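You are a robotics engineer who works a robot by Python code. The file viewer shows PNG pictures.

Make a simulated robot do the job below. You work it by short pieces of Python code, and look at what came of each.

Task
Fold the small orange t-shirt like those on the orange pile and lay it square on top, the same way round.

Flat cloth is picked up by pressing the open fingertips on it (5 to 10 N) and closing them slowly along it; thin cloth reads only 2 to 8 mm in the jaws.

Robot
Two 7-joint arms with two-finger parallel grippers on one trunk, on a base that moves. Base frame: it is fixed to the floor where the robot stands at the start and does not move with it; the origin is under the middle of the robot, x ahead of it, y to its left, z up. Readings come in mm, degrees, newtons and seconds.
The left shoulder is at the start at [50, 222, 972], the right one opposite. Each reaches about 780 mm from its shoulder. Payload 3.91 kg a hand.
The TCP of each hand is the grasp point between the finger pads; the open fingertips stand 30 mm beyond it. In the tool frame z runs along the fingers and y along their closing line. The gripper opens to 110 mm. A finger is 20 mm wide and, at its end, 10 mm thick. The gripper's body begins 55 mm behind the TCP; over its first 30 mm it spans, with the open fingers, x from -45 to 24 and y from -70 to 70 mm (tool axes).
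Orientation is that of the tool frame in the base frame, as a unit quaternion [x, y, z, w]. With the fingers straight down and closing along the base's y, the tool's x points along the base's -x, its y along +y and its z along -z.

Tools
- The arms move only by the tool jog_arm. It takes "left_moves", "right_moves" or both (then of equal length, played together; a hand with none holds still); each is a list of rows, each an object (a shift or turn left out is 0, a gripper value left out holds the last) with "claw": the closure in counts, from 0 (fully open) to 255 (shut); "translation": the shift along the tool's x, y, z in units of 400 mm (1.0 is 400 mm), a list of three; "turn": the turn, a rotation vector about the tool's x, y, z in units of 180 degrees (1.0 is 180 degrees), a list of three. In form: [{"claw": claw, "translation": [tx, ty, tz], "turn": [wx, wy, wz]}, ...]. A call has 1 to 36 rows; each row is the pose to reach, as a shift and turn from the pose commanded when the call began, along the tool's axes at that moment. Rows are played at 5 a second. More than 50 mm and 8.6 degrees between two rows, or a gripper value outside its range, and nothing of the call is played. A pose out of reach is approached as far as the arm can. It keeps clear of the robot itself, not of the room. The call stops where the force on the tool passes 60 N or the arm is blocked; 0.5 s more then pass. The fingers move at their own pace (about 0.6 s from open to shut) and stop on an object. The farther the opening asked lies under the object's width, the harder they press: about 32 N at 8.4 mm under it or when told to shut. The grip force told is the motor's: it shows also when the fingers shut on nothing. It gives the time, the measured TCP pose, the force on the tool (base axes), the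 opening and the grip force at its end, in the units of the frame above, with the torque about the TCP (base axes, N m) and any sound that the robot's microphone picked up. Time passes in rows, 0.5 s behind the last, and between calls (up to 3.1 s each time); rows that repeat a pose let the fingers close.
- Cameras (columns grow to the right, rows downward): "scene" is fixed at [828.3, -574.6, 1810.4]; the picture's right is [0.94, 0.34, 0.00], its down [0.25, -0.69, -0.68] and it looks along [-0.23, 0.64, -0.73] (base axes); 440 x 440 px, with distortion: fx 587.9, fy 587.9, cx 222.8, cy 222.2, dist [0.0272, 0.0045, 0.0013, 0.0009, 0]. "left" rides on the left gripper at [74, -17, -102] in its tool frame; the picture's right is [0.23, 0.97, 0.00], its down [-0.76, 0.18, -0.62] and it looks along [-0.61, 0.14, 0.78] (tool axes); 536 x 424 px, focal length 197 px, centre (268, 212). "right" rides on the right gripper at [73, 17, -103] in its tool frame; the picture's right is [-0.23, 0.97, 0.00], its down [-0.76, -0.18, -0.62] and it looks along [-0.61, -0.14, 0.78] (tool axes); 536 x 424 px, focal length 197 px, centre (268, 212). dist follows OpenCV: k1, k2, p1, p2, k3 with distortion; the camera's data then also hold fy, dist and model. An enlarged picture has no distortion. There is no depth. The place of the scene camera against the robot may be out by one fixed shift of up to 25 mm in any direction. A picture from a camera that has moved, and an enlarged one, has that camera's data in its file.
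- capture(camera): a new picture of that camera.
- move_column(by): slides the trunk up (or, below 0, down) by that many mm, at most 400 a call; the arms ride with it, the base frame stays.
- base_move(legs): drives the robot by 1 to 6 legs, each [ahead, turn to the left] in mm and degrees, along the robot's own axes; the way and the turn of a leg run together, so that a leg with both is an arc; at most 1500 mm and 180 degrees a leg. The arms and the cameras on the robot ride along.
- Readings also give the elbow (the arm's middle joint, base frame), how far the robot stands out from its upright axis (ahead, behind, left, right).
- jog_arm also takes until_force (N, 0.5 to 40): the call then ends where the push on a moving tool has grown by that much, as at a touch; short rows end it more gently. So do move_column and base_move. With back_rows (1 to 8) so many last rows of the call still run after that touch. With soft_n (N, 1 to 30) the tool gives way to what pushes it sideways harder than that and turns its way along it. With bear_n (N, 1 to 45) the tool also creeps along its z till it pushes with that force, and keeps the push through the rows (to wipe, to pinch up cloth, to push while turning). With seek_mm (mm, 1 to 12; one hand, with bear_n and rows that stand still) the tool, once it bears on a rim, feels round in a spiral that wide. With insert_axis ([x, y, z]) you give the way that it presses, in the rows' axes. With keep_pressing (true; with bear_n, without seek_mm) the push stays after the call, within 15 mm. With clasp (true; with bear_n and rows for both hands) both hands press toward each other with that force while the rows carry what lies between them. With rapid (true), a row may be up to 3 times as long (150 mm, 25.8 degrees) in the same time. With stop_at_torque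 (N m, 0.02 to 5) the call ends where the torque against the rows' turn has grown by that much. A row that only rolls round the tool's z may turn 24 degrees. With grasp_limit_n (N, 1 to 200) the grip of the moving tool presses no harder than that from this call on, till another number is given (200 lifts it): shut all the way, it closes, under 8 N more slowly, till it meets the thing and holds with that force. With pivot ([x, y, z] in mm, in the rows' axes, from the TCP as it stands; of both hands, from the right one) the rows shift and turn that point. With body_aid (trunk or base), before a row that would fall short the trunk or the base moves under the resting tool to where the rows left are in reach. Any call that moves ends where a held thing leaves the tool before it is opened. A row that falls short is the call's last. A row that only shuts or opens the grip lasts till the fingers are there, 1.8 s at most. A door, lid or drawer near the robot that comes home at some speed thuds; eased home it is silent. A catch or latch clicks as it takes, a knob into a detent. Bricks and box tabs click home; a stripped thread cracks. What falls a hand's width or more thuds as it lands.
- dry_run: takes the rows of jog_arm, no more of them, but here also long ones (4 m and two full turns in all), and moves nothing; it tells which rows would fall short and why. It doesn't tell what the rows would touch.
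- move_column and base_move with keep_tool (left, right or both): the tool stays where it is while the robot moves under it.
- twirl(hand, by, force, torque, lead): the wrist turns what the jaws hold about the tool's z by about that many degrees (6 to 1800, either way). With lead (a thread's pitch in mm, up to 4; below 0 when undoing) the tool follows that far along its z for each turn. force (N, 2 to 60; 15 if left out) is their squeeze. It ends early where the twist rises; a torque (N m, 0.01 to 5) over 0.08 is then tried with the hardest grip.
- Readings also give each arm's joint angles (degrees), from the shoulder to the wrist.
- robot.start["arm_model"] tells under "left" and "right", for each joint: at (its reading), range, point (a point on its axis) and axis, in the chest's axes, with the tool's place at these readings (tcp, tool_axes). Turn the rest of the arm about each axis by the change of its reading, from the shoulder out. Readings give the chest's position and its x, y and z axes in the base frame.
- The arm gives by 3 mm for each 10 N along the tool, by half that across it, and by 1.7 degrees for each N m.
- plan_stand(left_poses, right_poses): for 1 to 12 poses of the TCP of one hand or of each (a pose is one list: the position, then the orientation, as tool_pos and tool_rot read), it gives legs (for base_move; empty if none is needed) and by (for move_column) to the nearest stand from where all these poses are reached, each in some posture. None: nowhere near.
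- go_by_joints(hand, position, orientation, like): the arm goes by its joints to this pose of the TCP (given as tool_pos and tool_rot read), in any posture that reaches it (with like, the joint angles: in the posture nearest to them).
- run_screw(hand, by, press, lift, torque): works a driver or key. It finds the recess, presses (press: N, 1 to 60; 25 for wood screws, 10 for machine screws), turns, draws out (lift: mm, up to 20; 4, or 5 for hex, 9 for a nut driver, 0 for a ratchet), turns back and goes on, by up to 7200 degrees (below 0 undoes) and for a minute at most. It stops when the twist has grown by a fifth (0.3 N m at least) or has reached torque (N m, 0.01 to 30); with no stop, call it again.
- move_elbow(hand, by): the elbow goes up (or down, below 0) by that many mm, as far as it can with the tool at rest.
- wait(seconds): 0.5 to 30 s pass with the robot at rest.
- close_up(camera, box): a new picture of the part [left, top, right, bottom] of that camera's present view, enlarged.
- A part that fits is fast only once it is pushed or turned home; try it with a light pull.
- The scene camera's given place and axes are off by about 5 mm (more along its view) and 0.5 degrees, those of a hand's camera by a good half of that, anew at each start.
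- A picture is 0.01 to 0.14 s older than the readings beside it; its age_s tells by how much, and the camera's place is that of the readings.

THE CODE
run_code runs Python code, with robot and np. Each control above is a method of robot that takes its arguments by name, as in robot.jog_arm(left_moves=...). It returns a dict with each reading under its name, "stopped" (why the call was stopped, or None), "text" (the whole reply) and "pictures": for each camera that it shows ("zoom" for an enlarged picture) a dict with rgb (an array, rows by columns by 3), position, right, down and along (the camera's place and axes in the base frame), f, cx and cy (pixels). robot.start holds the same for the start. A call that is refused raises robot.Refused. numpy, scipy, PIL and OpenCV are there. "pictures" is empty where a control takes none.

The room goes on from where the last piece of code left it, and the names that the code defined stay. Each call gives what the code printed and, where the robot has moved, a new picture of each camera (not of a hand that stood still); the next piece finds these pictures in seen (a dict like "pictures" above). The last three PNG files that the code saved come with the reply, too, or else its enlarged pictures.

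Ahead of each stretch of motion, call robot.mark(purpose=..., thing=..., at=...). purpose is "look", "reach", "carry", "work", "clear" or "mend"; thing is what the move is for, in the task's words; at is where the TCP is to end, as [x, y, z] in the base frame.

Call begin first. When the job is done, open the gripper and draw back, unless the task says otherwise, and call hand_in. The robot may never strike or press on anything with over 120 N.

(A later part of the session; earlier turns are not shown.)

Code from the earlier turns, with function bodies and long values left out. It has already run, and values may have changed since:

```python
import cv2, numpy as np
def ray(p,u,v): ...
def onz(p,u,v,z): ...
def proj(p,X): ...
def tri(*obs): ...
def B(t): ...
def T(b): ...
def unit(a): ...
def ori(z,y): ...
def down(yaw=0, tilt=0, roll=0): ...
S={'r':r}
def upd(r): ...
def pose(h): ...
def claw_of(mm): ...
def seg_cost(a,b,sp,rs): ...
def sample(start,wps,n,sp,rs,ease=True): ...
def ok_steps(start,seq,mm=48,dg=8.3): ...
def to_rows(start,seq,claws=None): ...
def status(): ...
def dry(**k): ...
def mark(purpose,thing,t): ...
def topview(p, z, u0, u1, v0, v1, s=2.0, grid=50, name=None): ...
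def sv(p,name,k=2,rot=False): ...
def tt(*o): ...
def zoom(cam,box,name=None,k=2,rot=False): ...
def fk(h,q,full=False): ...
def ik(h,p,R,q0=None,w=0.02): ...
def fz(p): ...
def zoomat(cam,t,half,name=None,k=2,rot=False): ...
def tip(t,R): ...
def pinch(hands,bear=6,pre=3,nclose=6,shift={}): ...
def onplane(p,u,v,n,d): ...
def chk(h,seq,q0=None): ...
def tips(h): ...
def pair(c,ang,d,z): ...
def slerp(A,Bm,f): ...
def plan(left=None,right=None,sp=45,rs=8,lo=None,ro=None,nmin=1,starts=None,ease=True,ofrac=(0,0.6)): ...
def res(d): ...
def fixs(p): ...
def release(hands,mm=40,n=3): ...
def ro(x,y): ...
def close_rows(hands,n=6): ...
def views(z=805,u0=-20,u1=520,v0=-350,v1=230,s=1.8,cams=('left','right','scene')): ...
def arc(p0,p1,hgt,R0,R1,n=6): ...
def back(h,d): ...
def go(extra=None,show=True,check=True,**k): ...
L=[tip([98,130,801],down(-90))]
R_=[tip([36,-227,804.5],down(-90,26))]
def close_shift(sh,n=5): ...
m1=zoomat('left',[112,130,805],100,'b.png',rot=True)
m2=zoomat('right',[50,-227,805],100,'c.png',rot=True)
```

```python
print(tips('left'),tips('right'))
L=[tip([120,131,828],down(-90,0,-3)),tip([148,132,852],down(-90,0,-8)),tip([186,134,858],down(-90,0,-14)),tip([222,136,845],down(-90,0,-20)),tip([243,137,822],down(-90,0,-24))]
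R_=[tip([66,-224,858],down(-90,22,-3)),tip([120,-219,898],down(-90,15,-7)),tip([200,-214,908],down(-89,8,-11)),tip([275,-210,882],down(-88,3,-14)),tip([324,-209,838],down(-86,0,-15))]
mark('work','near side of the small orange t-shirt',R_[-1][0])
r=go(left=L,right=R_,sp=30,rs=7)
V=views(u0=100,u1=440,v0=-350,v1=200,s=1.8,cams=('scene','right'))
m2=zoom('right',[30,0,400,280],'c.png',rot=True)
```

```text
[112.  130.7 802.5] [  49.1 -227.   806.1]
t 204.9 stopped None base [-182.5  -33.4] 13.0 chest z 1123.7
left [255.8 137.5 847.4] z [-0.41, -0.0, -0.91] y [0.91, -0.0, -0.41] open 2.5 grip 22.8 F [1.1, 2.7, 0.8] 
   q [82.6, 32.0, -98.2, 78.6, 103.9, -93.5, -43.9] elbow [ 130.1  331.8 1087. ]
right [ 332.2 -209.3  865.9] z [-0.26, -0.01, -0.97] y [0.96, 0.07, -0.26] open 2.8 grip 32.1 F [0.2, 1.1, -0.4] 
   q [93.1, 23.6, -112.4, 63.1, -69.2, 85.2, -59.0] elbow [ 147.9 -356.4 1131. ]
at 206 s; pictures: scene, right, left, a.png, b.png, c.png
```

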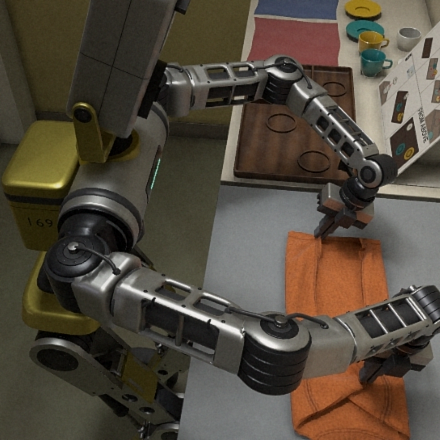

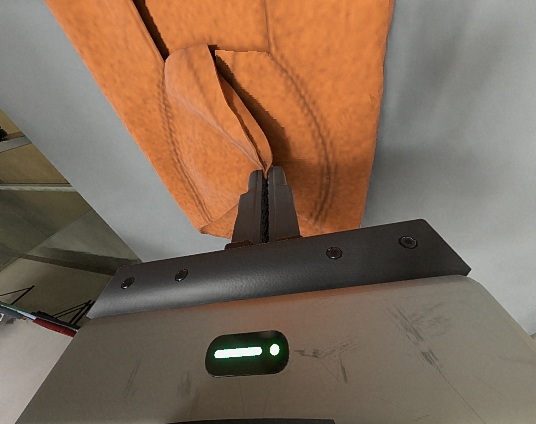

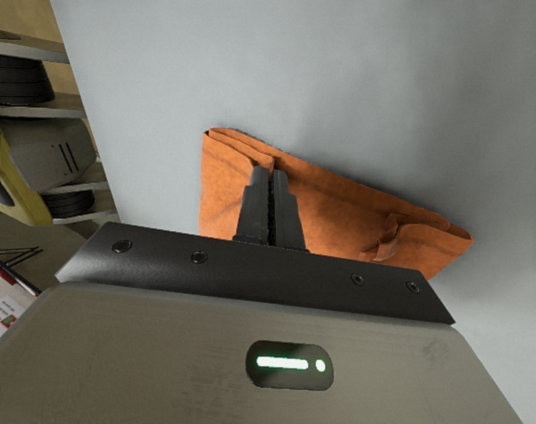

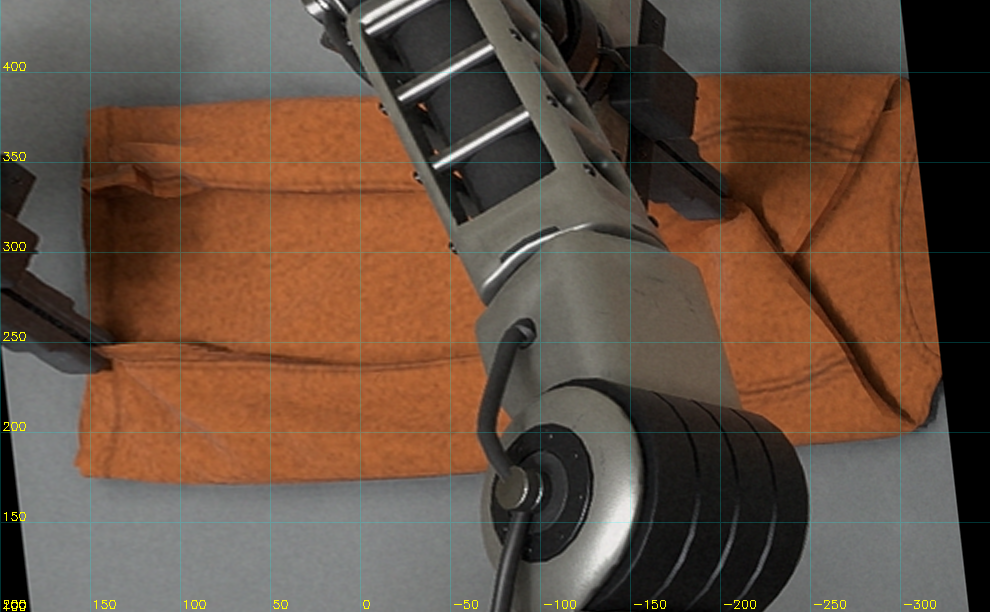

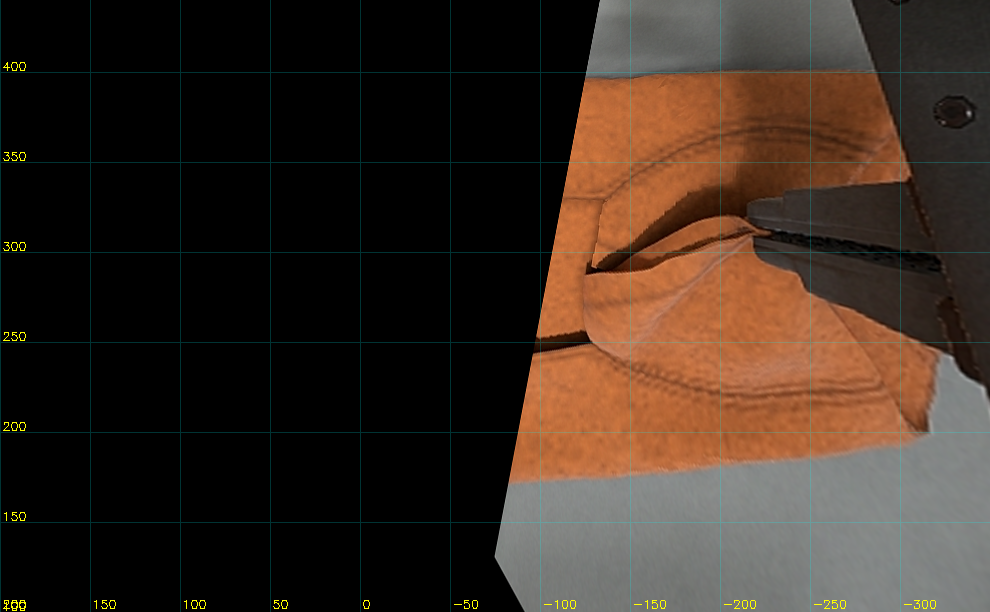

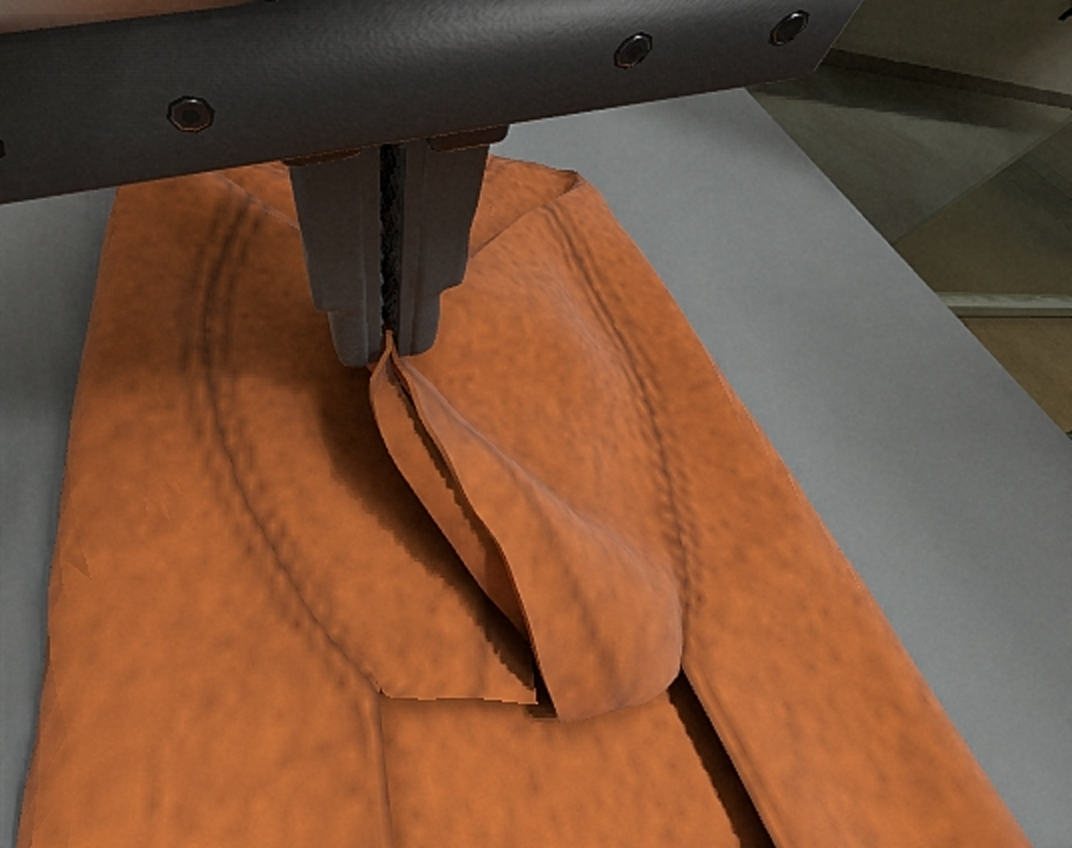

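```python
L=[tip([268,141,816],down(-90,0,-26))]
R_=[tip([345,-214,826],down(-86,0,-16))]
r=go(left=L,right=R_,sp=8,rs=4)
V=views(u0=100,u1=440,v0=-350,v1=200,s=1.8,cams=('scene','right','left'))
```

```text
t 206.8 stopped None base [-182.5  -33.4] 13.0 chest z 1123.7
left [281.3 141.1 843.1] z [-0.44, -0.0, -0.9] y [0.9, 0.01, -0.44] open 2.5 grip 22.6 F [-0.7, 2.9, 0.6] 
   q [81.8, 27.4, -97.8, 67.5, 104.4, -96.3, -49.8] elbow [ 140.3  309.9 1082. ]
right [ 353.2 -212.2  854.8] z [-0.27, -0.02, -0.96] y [0.96, 0.07, -0.27] open 2.8 grip 32.1 F [-1.3, 1.8, -0.3] 
   q [90.2, 18.5, -112.2, 51.3, -68.9, 87.4, -64.8] elbow [ 155.9 -331.6 1117. ]
at 207 s; pictures: scene, right, left, a.png, b.png, c.png
```

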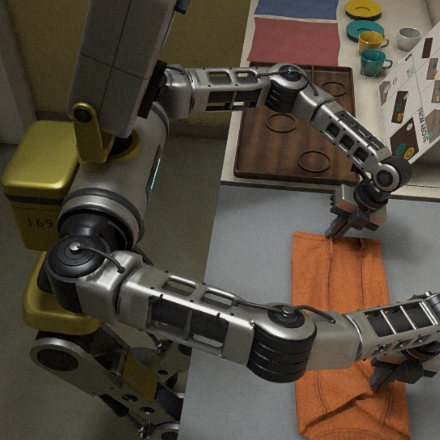

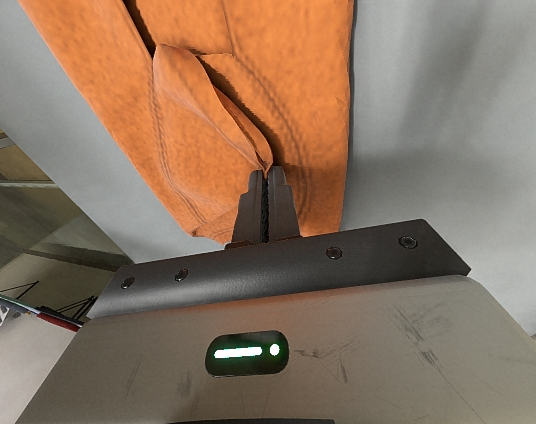

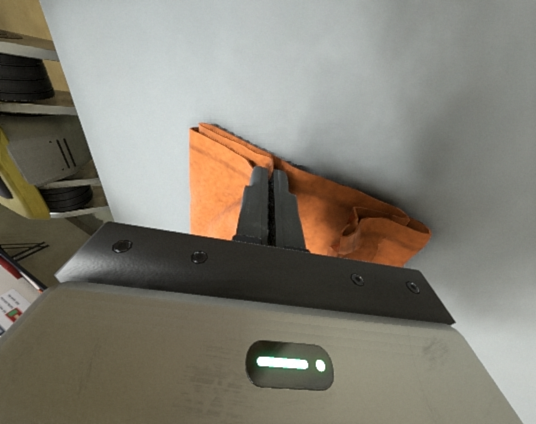

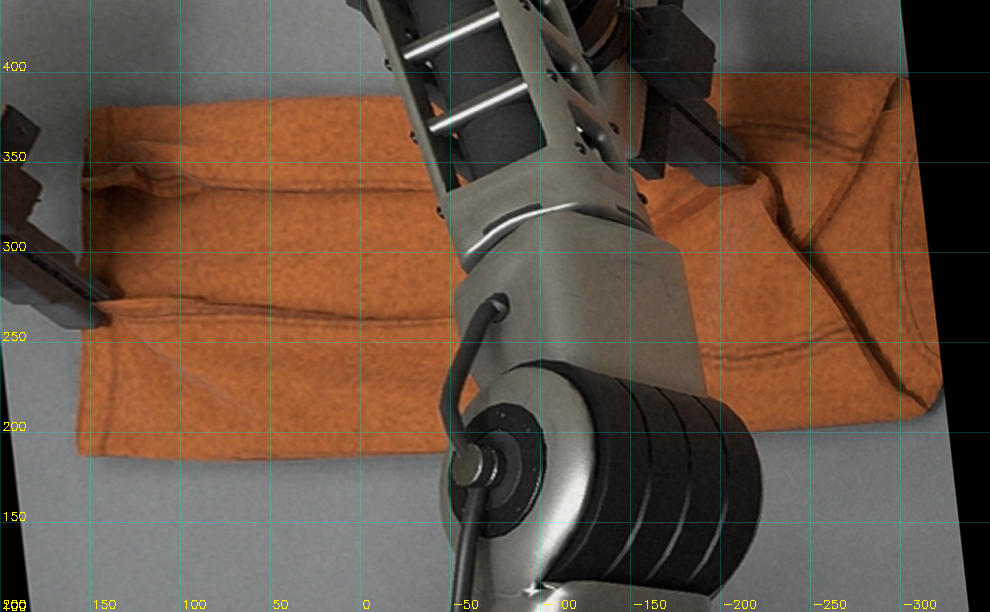

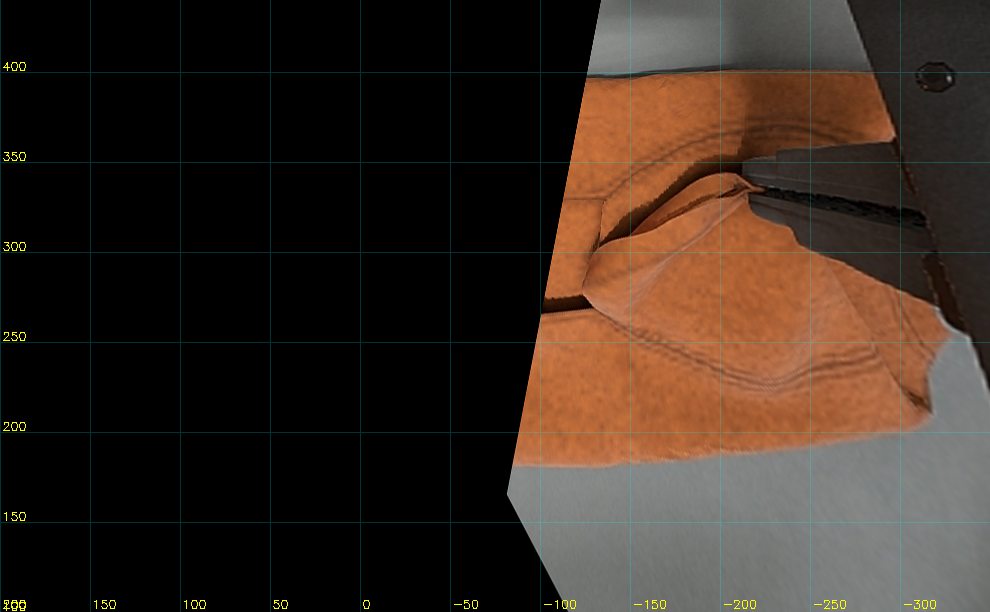

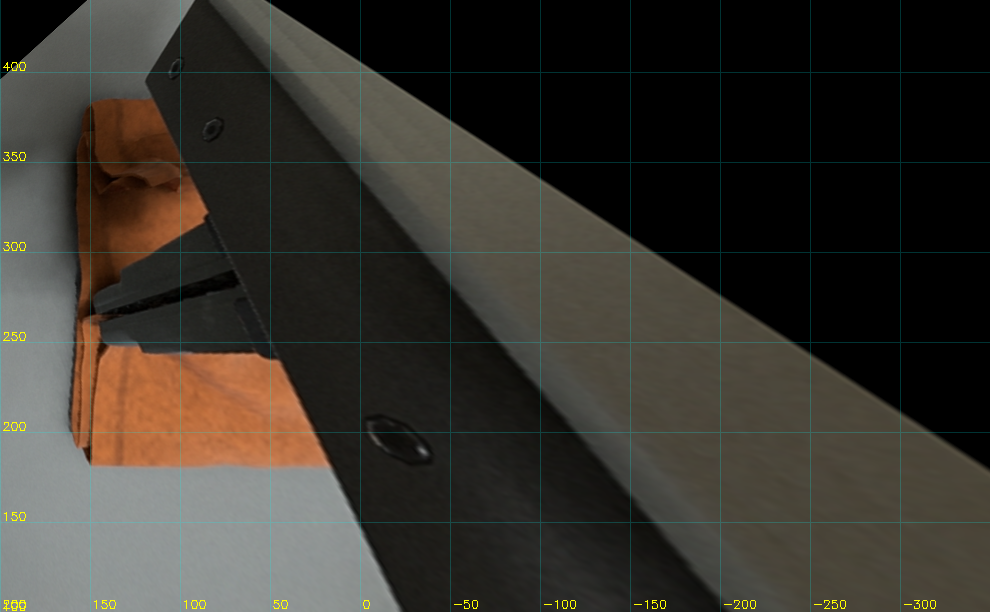

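```python
mark('clear','small orange t-shirt',[355,-212,900])
release(['left','right'],20)
L=[back('left',40),tip([330,145,900],down(-135,0,-8)),tip([362,148,880],down(-178,-4)),tip([364,148,865],down(-180,-4))]
R_=[back('right',40),tip([280,-70,920],down(-45,5,-3)),tip([205,110,890],down(-5,10)),tip([203,148,865],down(0,10))]
dry(left=L+[tip([364,148,803],down(-180,-4))],right=R_+[tip([203,148,803],down(0,10))])
mark('reach','hem of the small orange t-shirt',R_[-1][0])
r=go(left=L,right=R_,lo=44,ro=44,ofrac=(0.3,0.9))
m1=zoomat('left',[330,135,805],170);m2=zoomat('right',[240,135,805],170)
topview(m1,806,170,410,70,190,s=4,grid=20,name='b.png');topview(m2,806,170,410,70,190,s=4,grid=20,name='c.png')
V=views(u0=100,u1=440,v0=-350,v1=200,s=1.8,cams=('scene',))
```

```text
16 rows; every row is in reach
t 210.9 stopped None base [-182.5  -33.4] 13.0 chest z 1122.5
left [362.4 148.  893.6] z [0.07, 0.0, -1.0] y [-0.0, -1.0, -0.0] open 42.6 grip 0.0 F [-1.8, 2.5, 0.9] 
   q [88.1, 32.7, -94.6, 77.0, 86.9, -81.4, -135.3] elbow [ 130.8  334.7 1112. ]
right [198.9 148.4 895.8] z [0.17, -0.0, -0.99] y [0.0, 1.0, 0.0] open 42.7 grip 0.2 F [0.1, -1.0, -0.9] 
   q [97.1, -20.7, -105.5, 70.3, -87.3, 75.5, -89.2] elbow [ 139.3 -131.1 1150.9]
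at 211 s; pictures: scene, right, left, b.png, c.png, a.png
```

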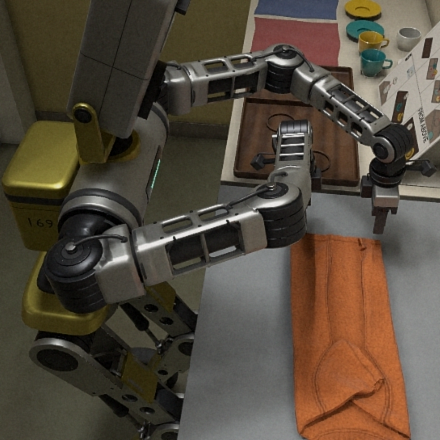

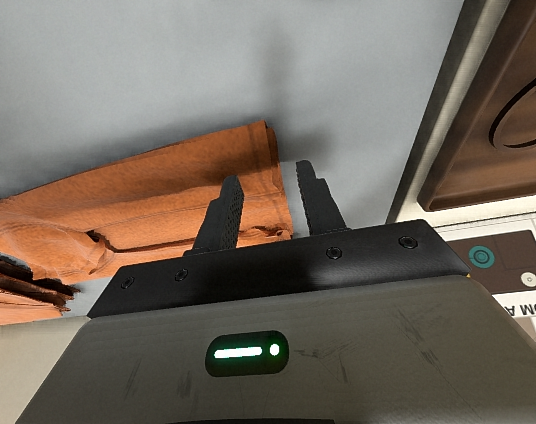

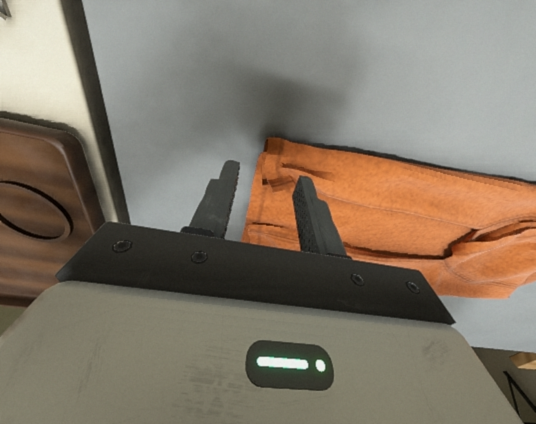

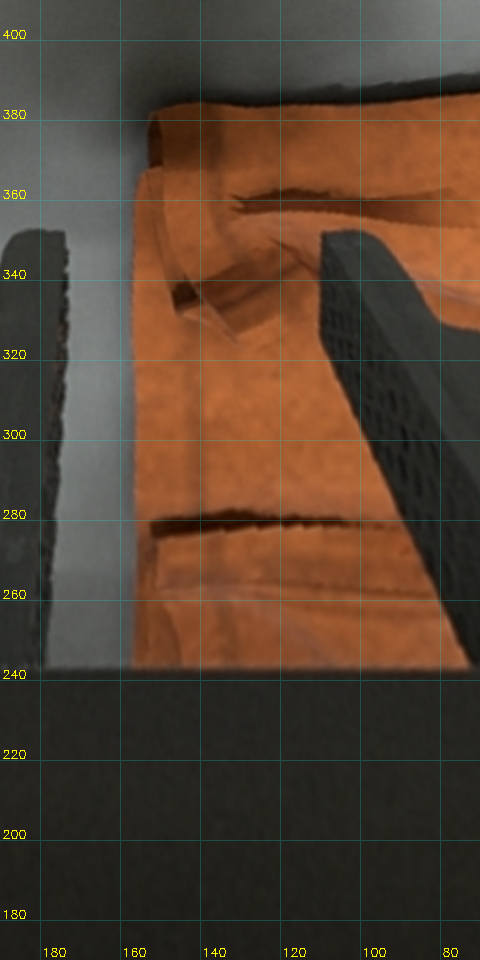

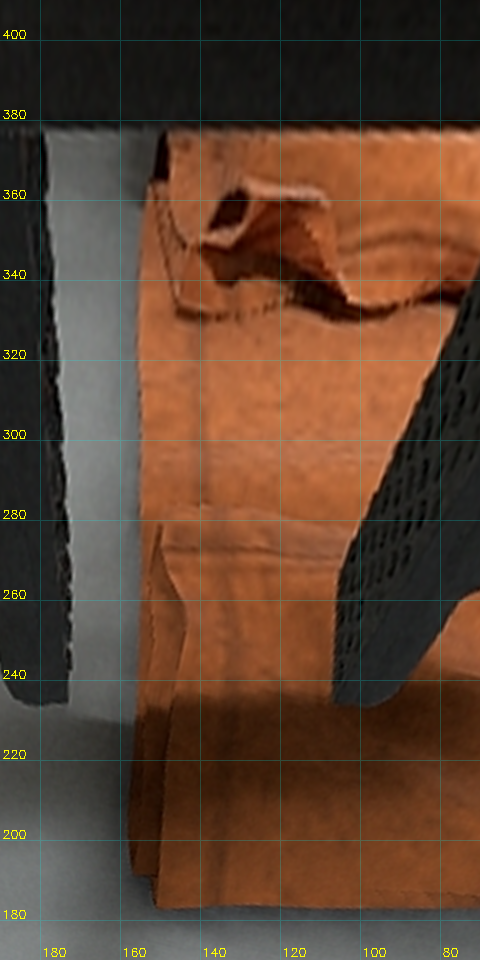

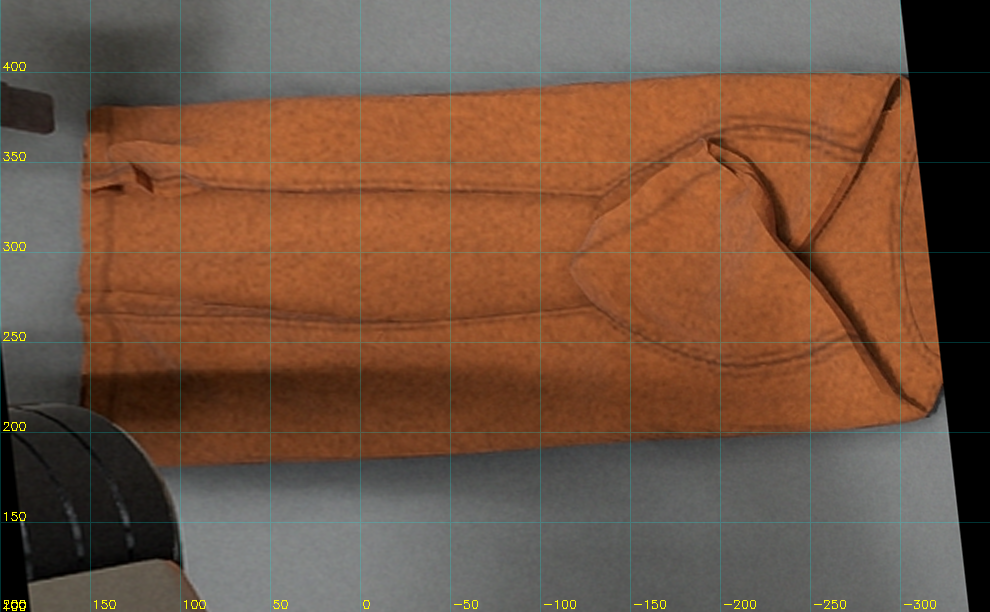

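```python
RLh=down(-180,-4,4);RRh=down(0,12,-4);print(RLh[:,2].round(2).tolist(),RRh[:,2].round(2).tolist())
L=[tip([360,147,801.8],RLh)];R_=[tip([205,146,803],RRh)]
mark('reach','hem of the small orange t-shirt',R_[-1][0])
r=go(left=L,right=R_,sp=20)
r=close_rows(['left','right'],6)
m1=zoomat('left',[360,147,805],100,'b.png',rot=True);m2=zoomat('right',[205,147,805],100,'c.png',rot=True)
V=views(u0=100,u1=440,v0=-350,v1=200,s=1.8,cams=('scene',))
```

```text
[0.07, -0.07, -1.0] [0.21, -0.07, -0.98]
t 212.2 stopped None base [-182.5  -33.4] 13.0 chest z 1120.0
left [357.2 148.8 833.6] z [0.07, -0.07, -1.0] y [-0.0, -1.0, 0.07] open 42.6 grip 0.4 F [-0.3, 2.4, 4.0] 
   q [82.3, 34.0, -96.5, 76.2, 86.6, -72.4, -137.0] elbow [ 124.9  340.2 1083. ]
right [199.  148.4 833.1] z [0.21, -0.07, -0.97] y [0.02, 1.0, -0.07] open 42.6 grip 0.0 F [1.8, 0.7, 0.8] 
   q [84.2, -23.6, -105.4, 64.5, -101.8, 79.9, -88.1] elbow [ 132.3 -117.1 1088. ]
t 224.8 stopped None base [-182.5  -33.4] 13.0 chest z 1120.1
left [357.8 148.2 834.6] z [0.07, -0.07, -1.0] y [-0.01, -1.0, 0.07] open 7.1 grip 4.6 F [-1.9, 1.0, 5.1] 
   q [82.3, 33.8, -96.3, 75.8, 86.7, -72.6, -137.3] elbow [ 125.7  339.  1083. ]
right [199.2 148.  834. ] z [0.21, -0.07, -0.98] y [0.02, 1.0, -0.07] open 8.6 grip 4.1 F [1.3, 1.1, 0.7] 
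   q [84.2, -23.4, -105.2, 64.4, -101.4, 79.9, -88.5] elbow [ 132.1 -118.1 1088. ]
at 225 s; pictures: scene, right, left, b.png, c.png, a.png
```

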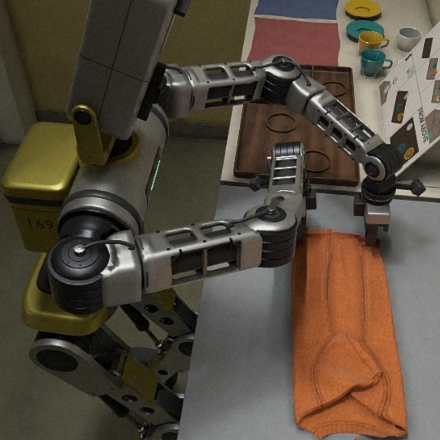

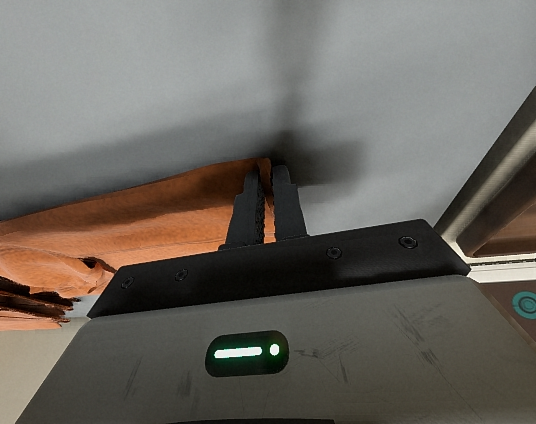

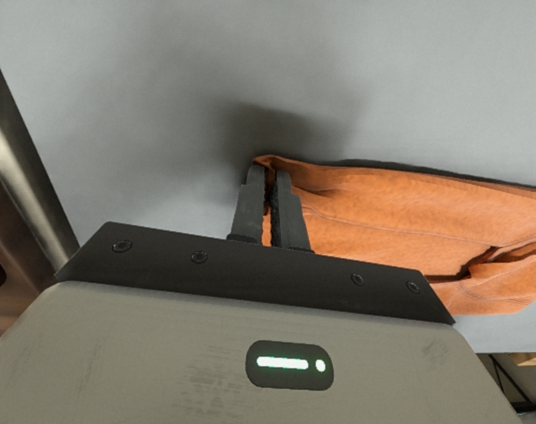

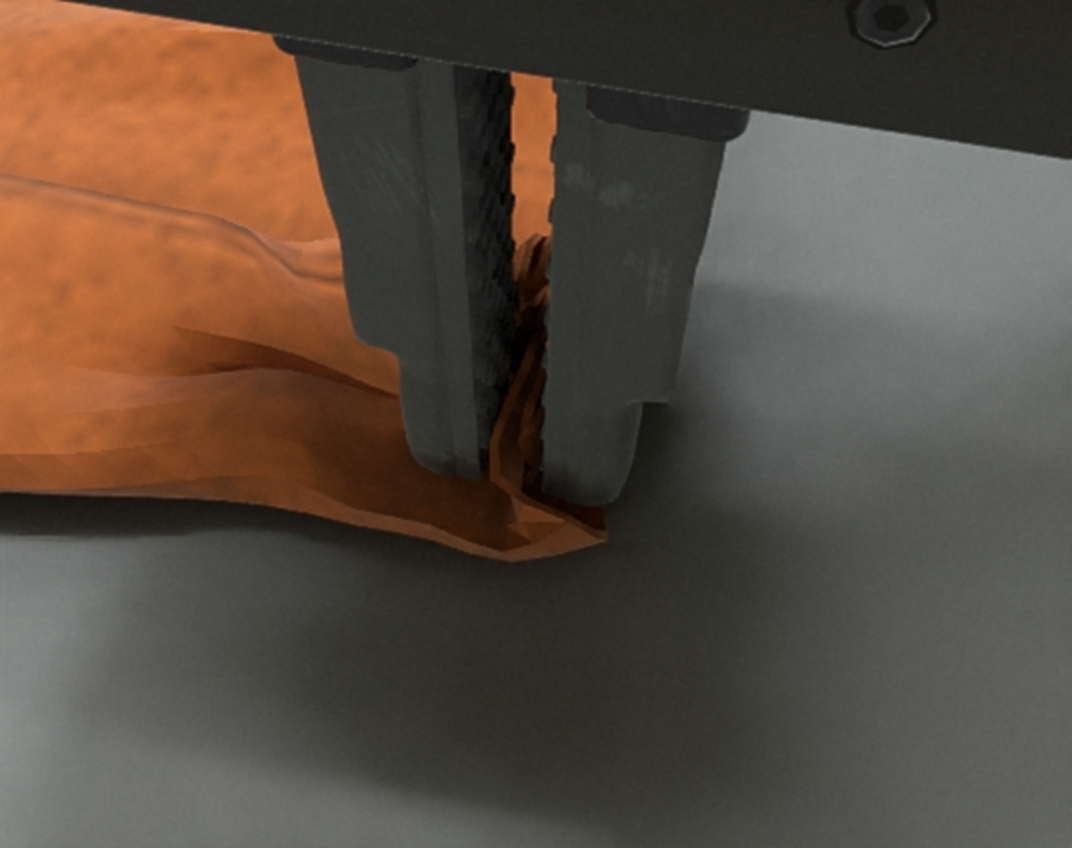

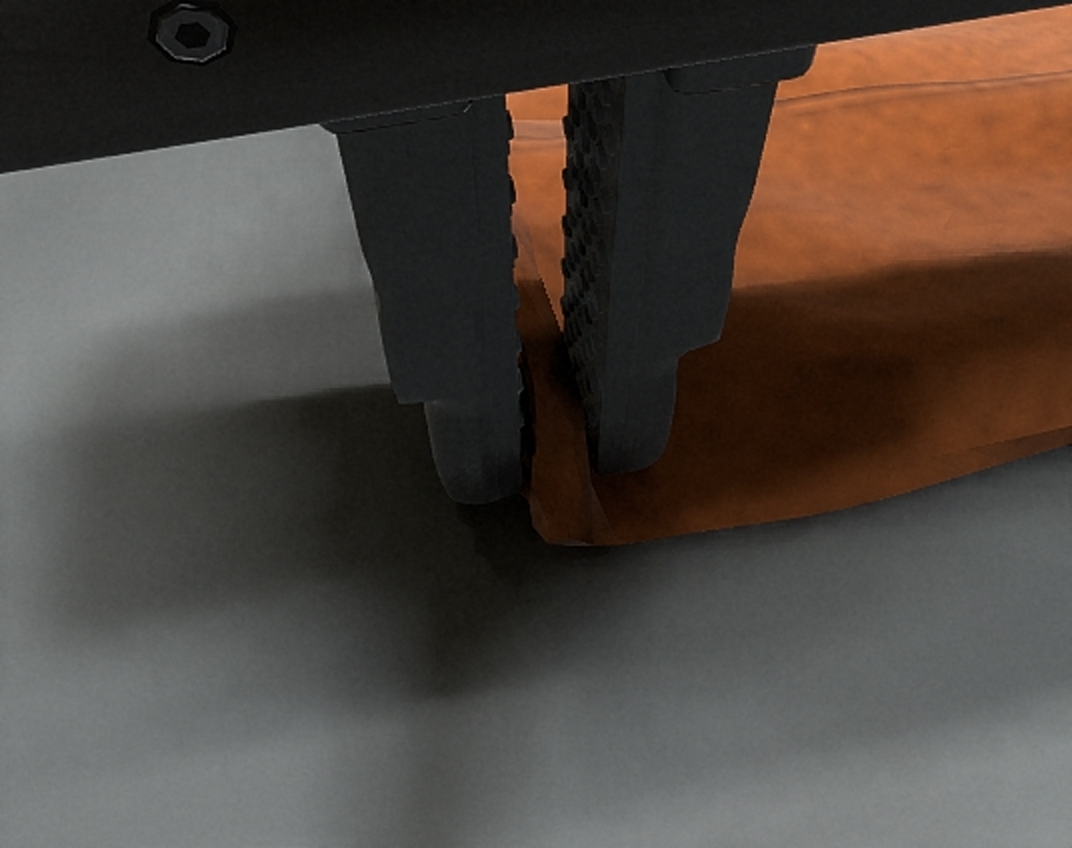

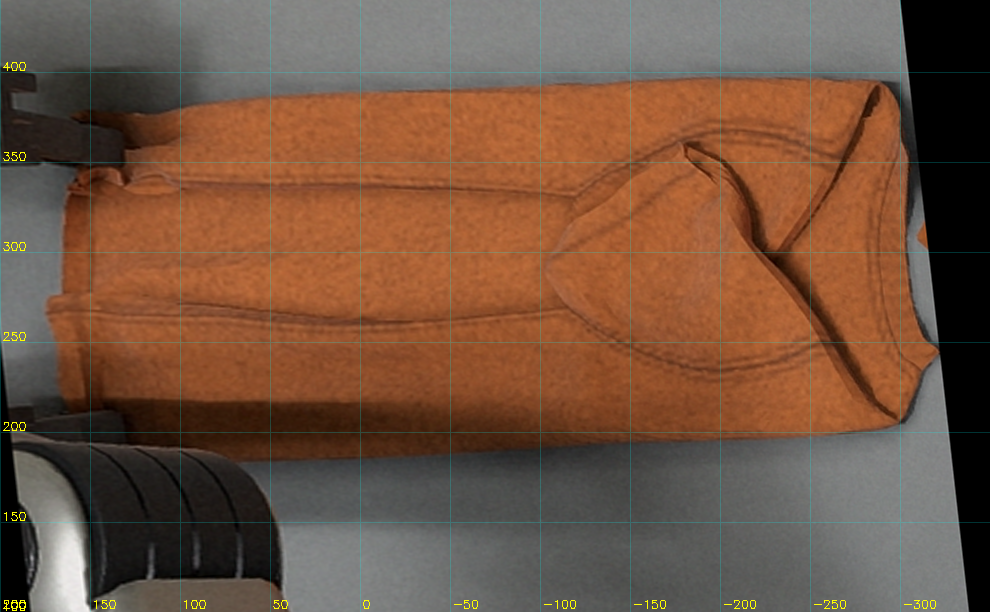

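```python
L=[tip([360,130,835],down(-180,-4,3)),tip([362,85,893],down(-180,-4,0))]
R_=[tip([205,130,835],down(0,12,-2)),tip([207,85,893],down(0,10,0))]
mark('work','hem of the small orange t-shirt',[214,-65,1000])
r=go(left=L,right=R_,sp=25)
m1=zoomat('left',[330,85,880],150,'b.png',rot=True);m2=zoomat('right',[235,85,880],150,'c.png',rot=True)
a=zoom('scene',[260,160,440,440],'a.png')
```

```text
t 226.6 stopped None base [-182.5  -33.4] 13.0 chest z 1123.5
left [359.9  86.2 921.2] z [0.06, -0.0, -1.0] y [0.0, -1.0, 0.0] open 3.4 grip 31.9 F [-0.4, 2.5, -0.8] 
   q [91.1, 24.5, -94.3, 74.9, 89.2, -84.1, -129.2] elbow [ 149.1  295.4 1127. ]
right [201.8  85.9 922.1] z [0.18, -0.0, -0.98] y [-0.0, 1.0, -0.01] open 4.0 grip 24.0 F [0.2, 0.7, -2.1] 
   q [94.0, -6.6, -96.7, 86.8, -96.0, 83.9, -86.4] elbow [ 161.7 -200.3 1142. ]
at 227 s; pictures: scene, right, left, b.png, c.png, a.png
```

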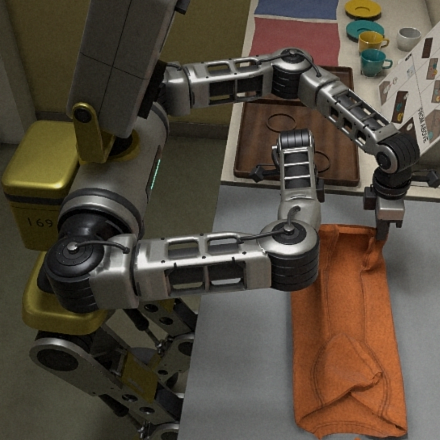

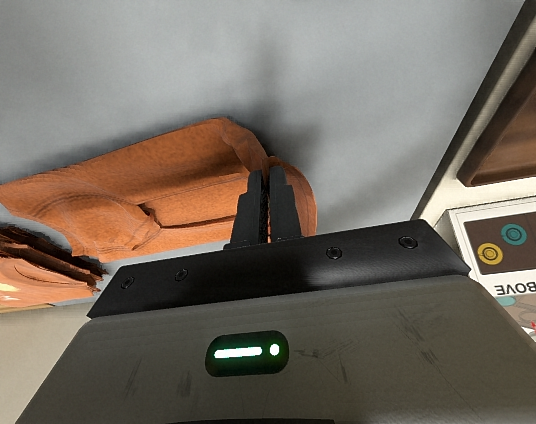

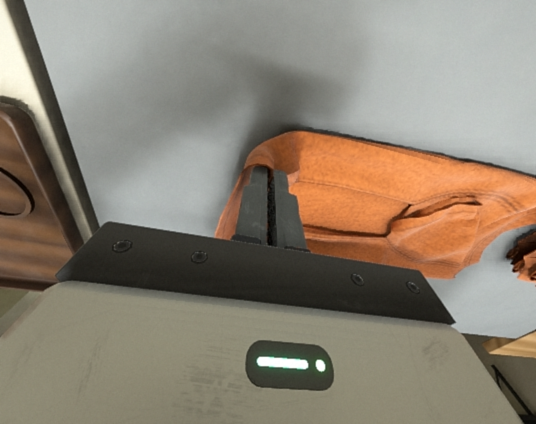

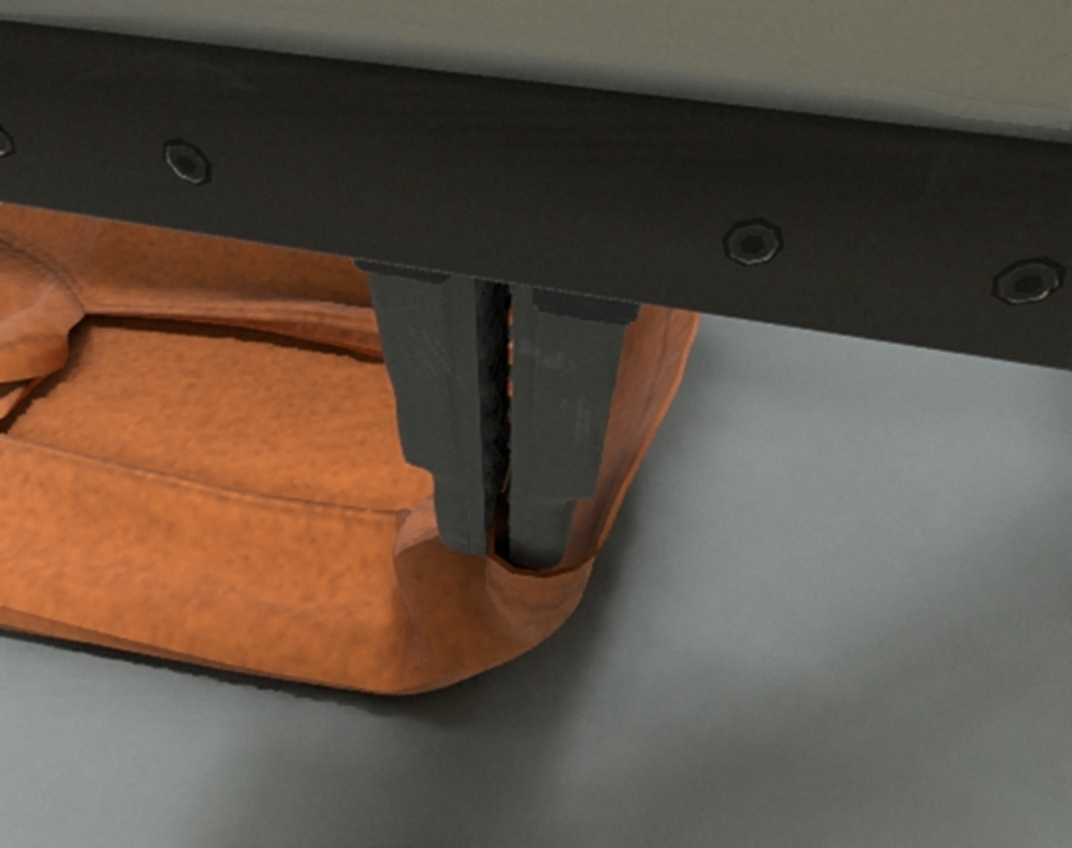

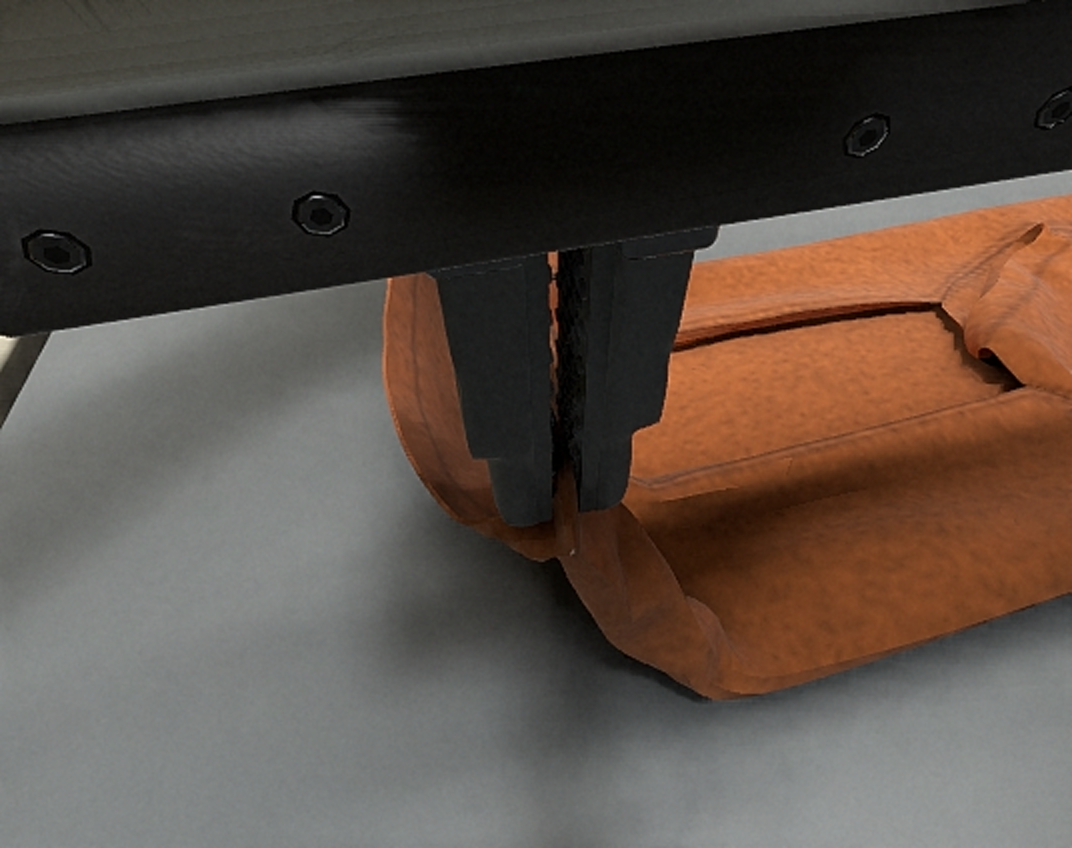

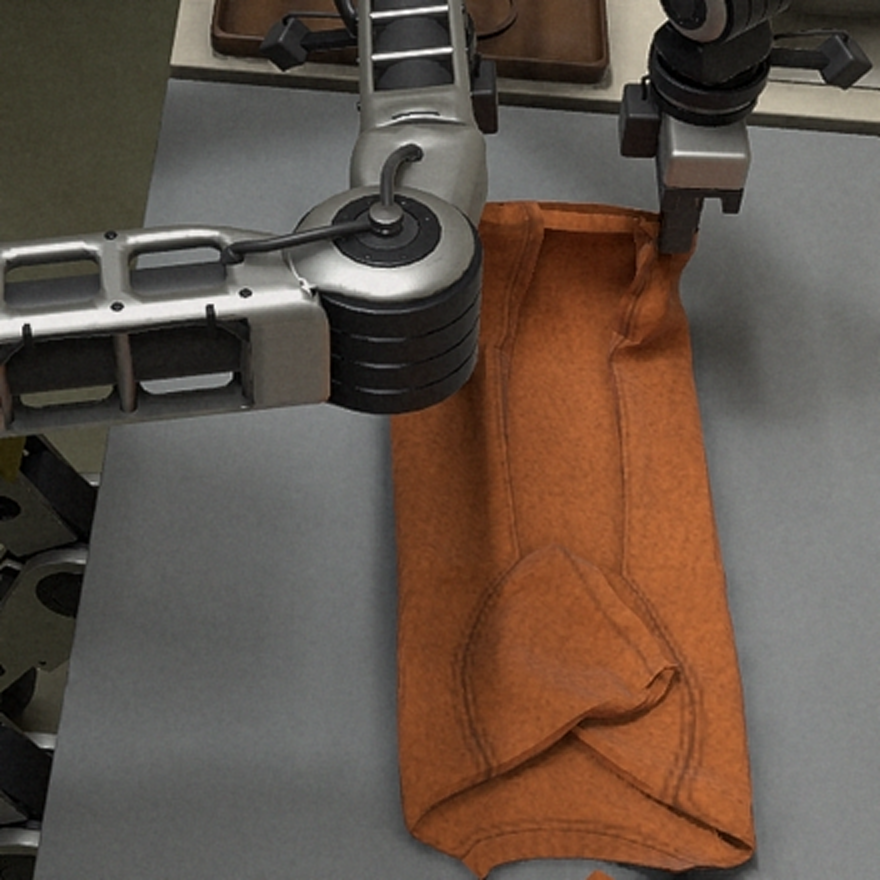

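```python
L=[tip([365,15,948],down(-180,-4,0)),tip([369,-62,968],down(-180,-5,0))]
R_=[tip([210,15,948],down(0,8,0)),tip([214,-62,968],down(0,8,0))]
r=go(left=L,right=R_,sp=28,show=False)
r=upd(robot.base_move(legs=[[0,-30]],keep_tool='both'));status()
print(tips('left'),tips('right'))
```

```text
t 234.4 stopped None base [-180.7  -32.4] -16.7 chest z 1122.5
left [366.4 -58.5 997. ] z [0.1, 0.0, -1.0] y [0.0, -1.0, -0.0] open 3.4 grip 31.9 F [1.6, -0.6, -0.9] 
   q [100.1, 48.3, -92.2, 94.1, 91.7, -93.6, -104.4] elbow [ 258.3  214.6 1159. ]
right [210.  -60.3 996.1] z [0.13, 0.01, -0.99] y [-0.0, 1.0, 0.01] open 4.0 grip 24.2 F [1.0, -0.9, 0.5] 
   q [99.6, -13.6, -87.4, 79.6, -87.6, 88.4, -116.4] elbow [  39.6 -310.8 1171. ]
[369.3 -58.5 967.1] [214.  -60.1 966.4]
at 235 s; pictures: scene, right, left
```

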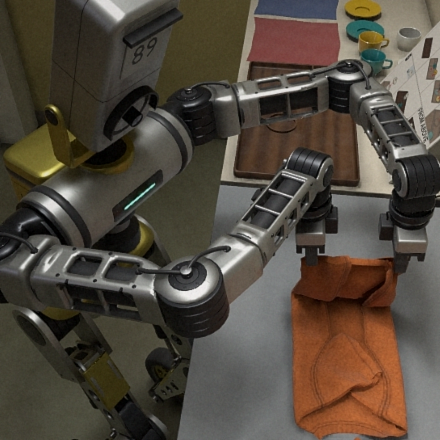

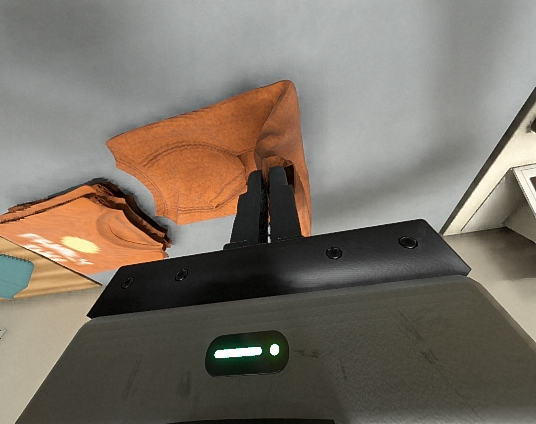

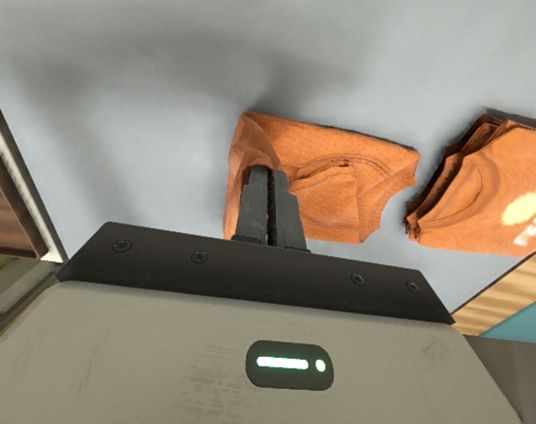

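```python
a=fixs(zoom('scene',[250,240,440,440],'a.png'))
zr=zoom('right',[0,60,330,280]);zl=zoom('left',[200,90,536,280])
topview(zr,808,150,480,-420,20,s=2.2,name='b.png');topview(zl,808,150,480,-420,20,s=2.2,name='c.png')
```

```text
at 239 s; pictures: a.png, b.png, c.png
```

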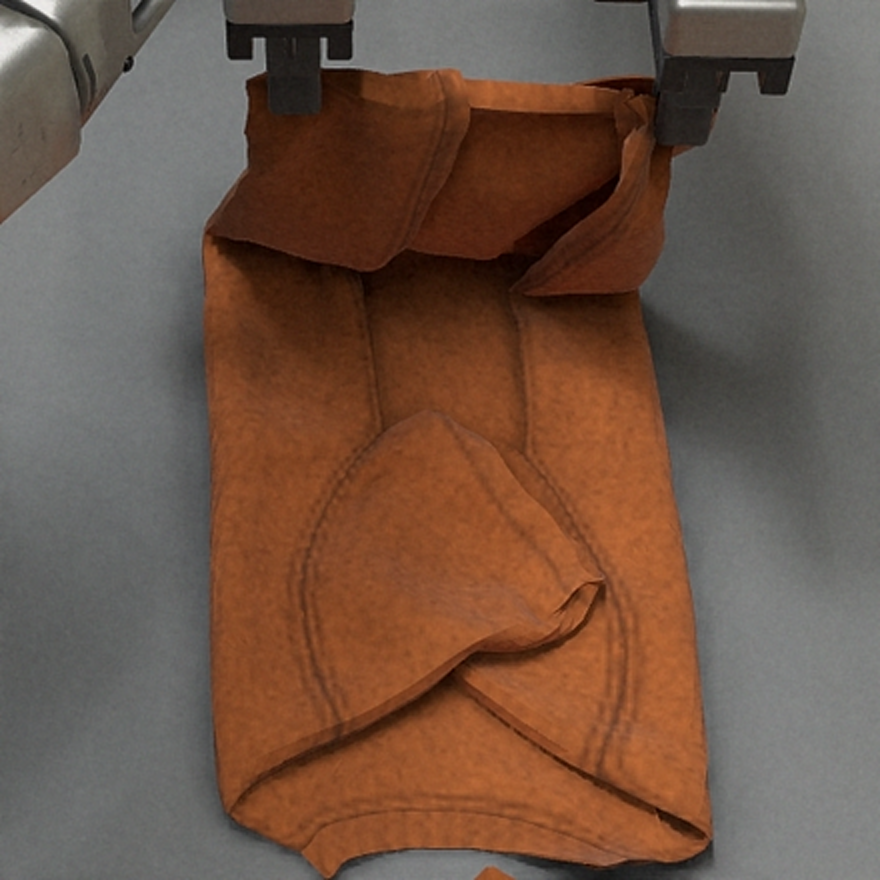

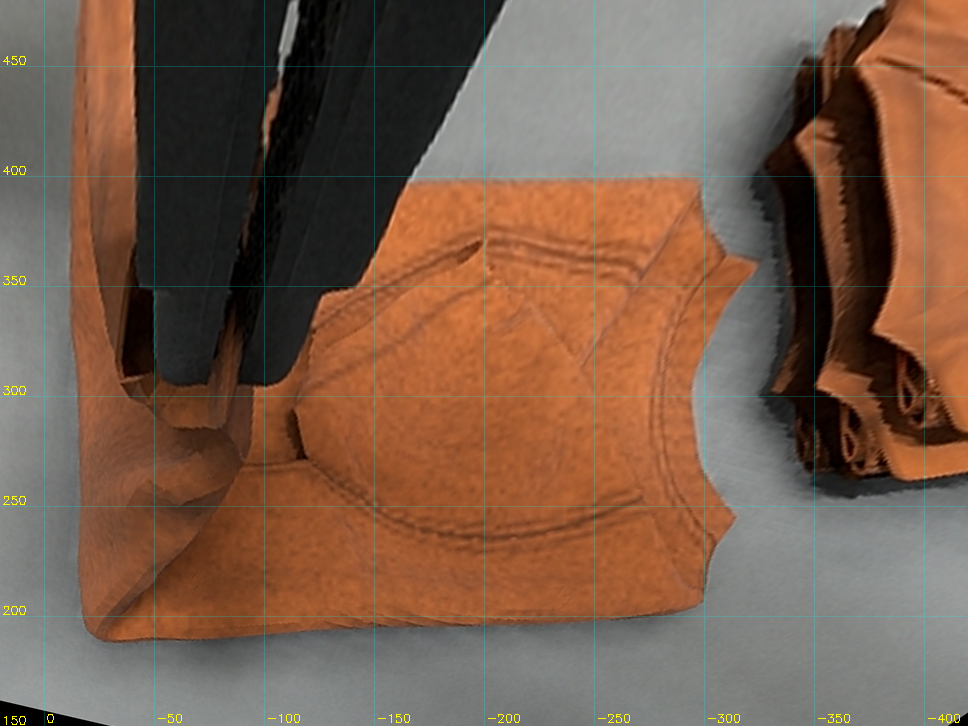

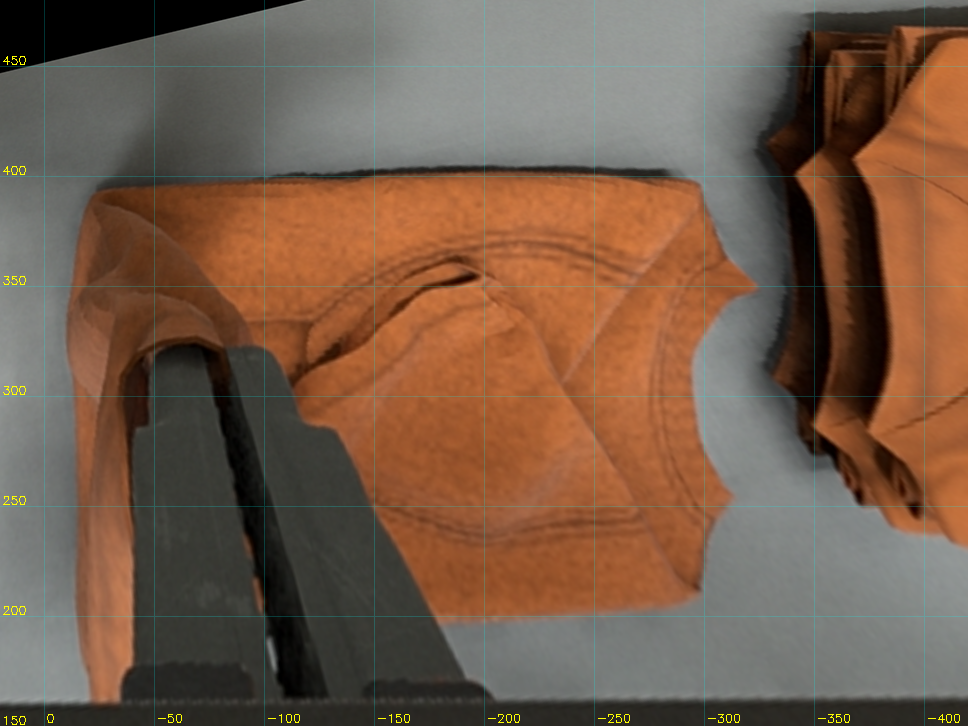

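```python
L=[tip([371,-112,990],down(-180,-7,0)),tip([374,-180,957],down(-180,-9,-2)),tip([377,-226,898],down(-180,-11,-5)),tip([378,-245,845],down(-180,-12,-8))]
R_=[tip([216,-112,990],down(0,9,3)),tip([219,-180,957],down(0,10,8)),tip([222,-226,898],down(0,10,13)),tip([223,-245,845],down(0,10,18))]
print(L[-1][1][:,2].round(2).tolist(),R_[-1][1][:,2].round(2).tolist())
mark('work','hem of the small orange t-shirt',R_[-1][0])
r=go(left=L,right=R_,sp=25)
V=views(u0=150,u1=480,v0=-380,v1=20,s=2.2,z=815)
```

```text
[0.21, 0.14, -0.97] [0.17, 0.31, -0.94]
t 242.9 stopped None base [-180.7  -32.4] -16.7 chest z 1122.1
left [ 371.5 -249.3  874.6] z [0.21, 0.14, -0.97] y [0.03, -0.99, -0.13] open 3.4 grip 31.9 F [1.8, 1.8, 2.4] 
   q [86.9, 4.5, -99.2, 48.4, 80.1, -85.3, -103.6] elbow [ 232.7   -7.5 1103. ]
right [ 217.3 -254.6  873.1] z [0.16, 0.3, -0.94] y [-0.05, 0.95, 0.3] open 3.8 grip 23.7 F [1.0, 2.6, 1.9] 
   q [78.7, 22.6, -88.0, 89.4, -91.6, 69.3, -146.3] elbow [ -55.2 -470.1 1067. ]
at 246 s; pictures: scene, right, left, a.png, b.png, c.png
```

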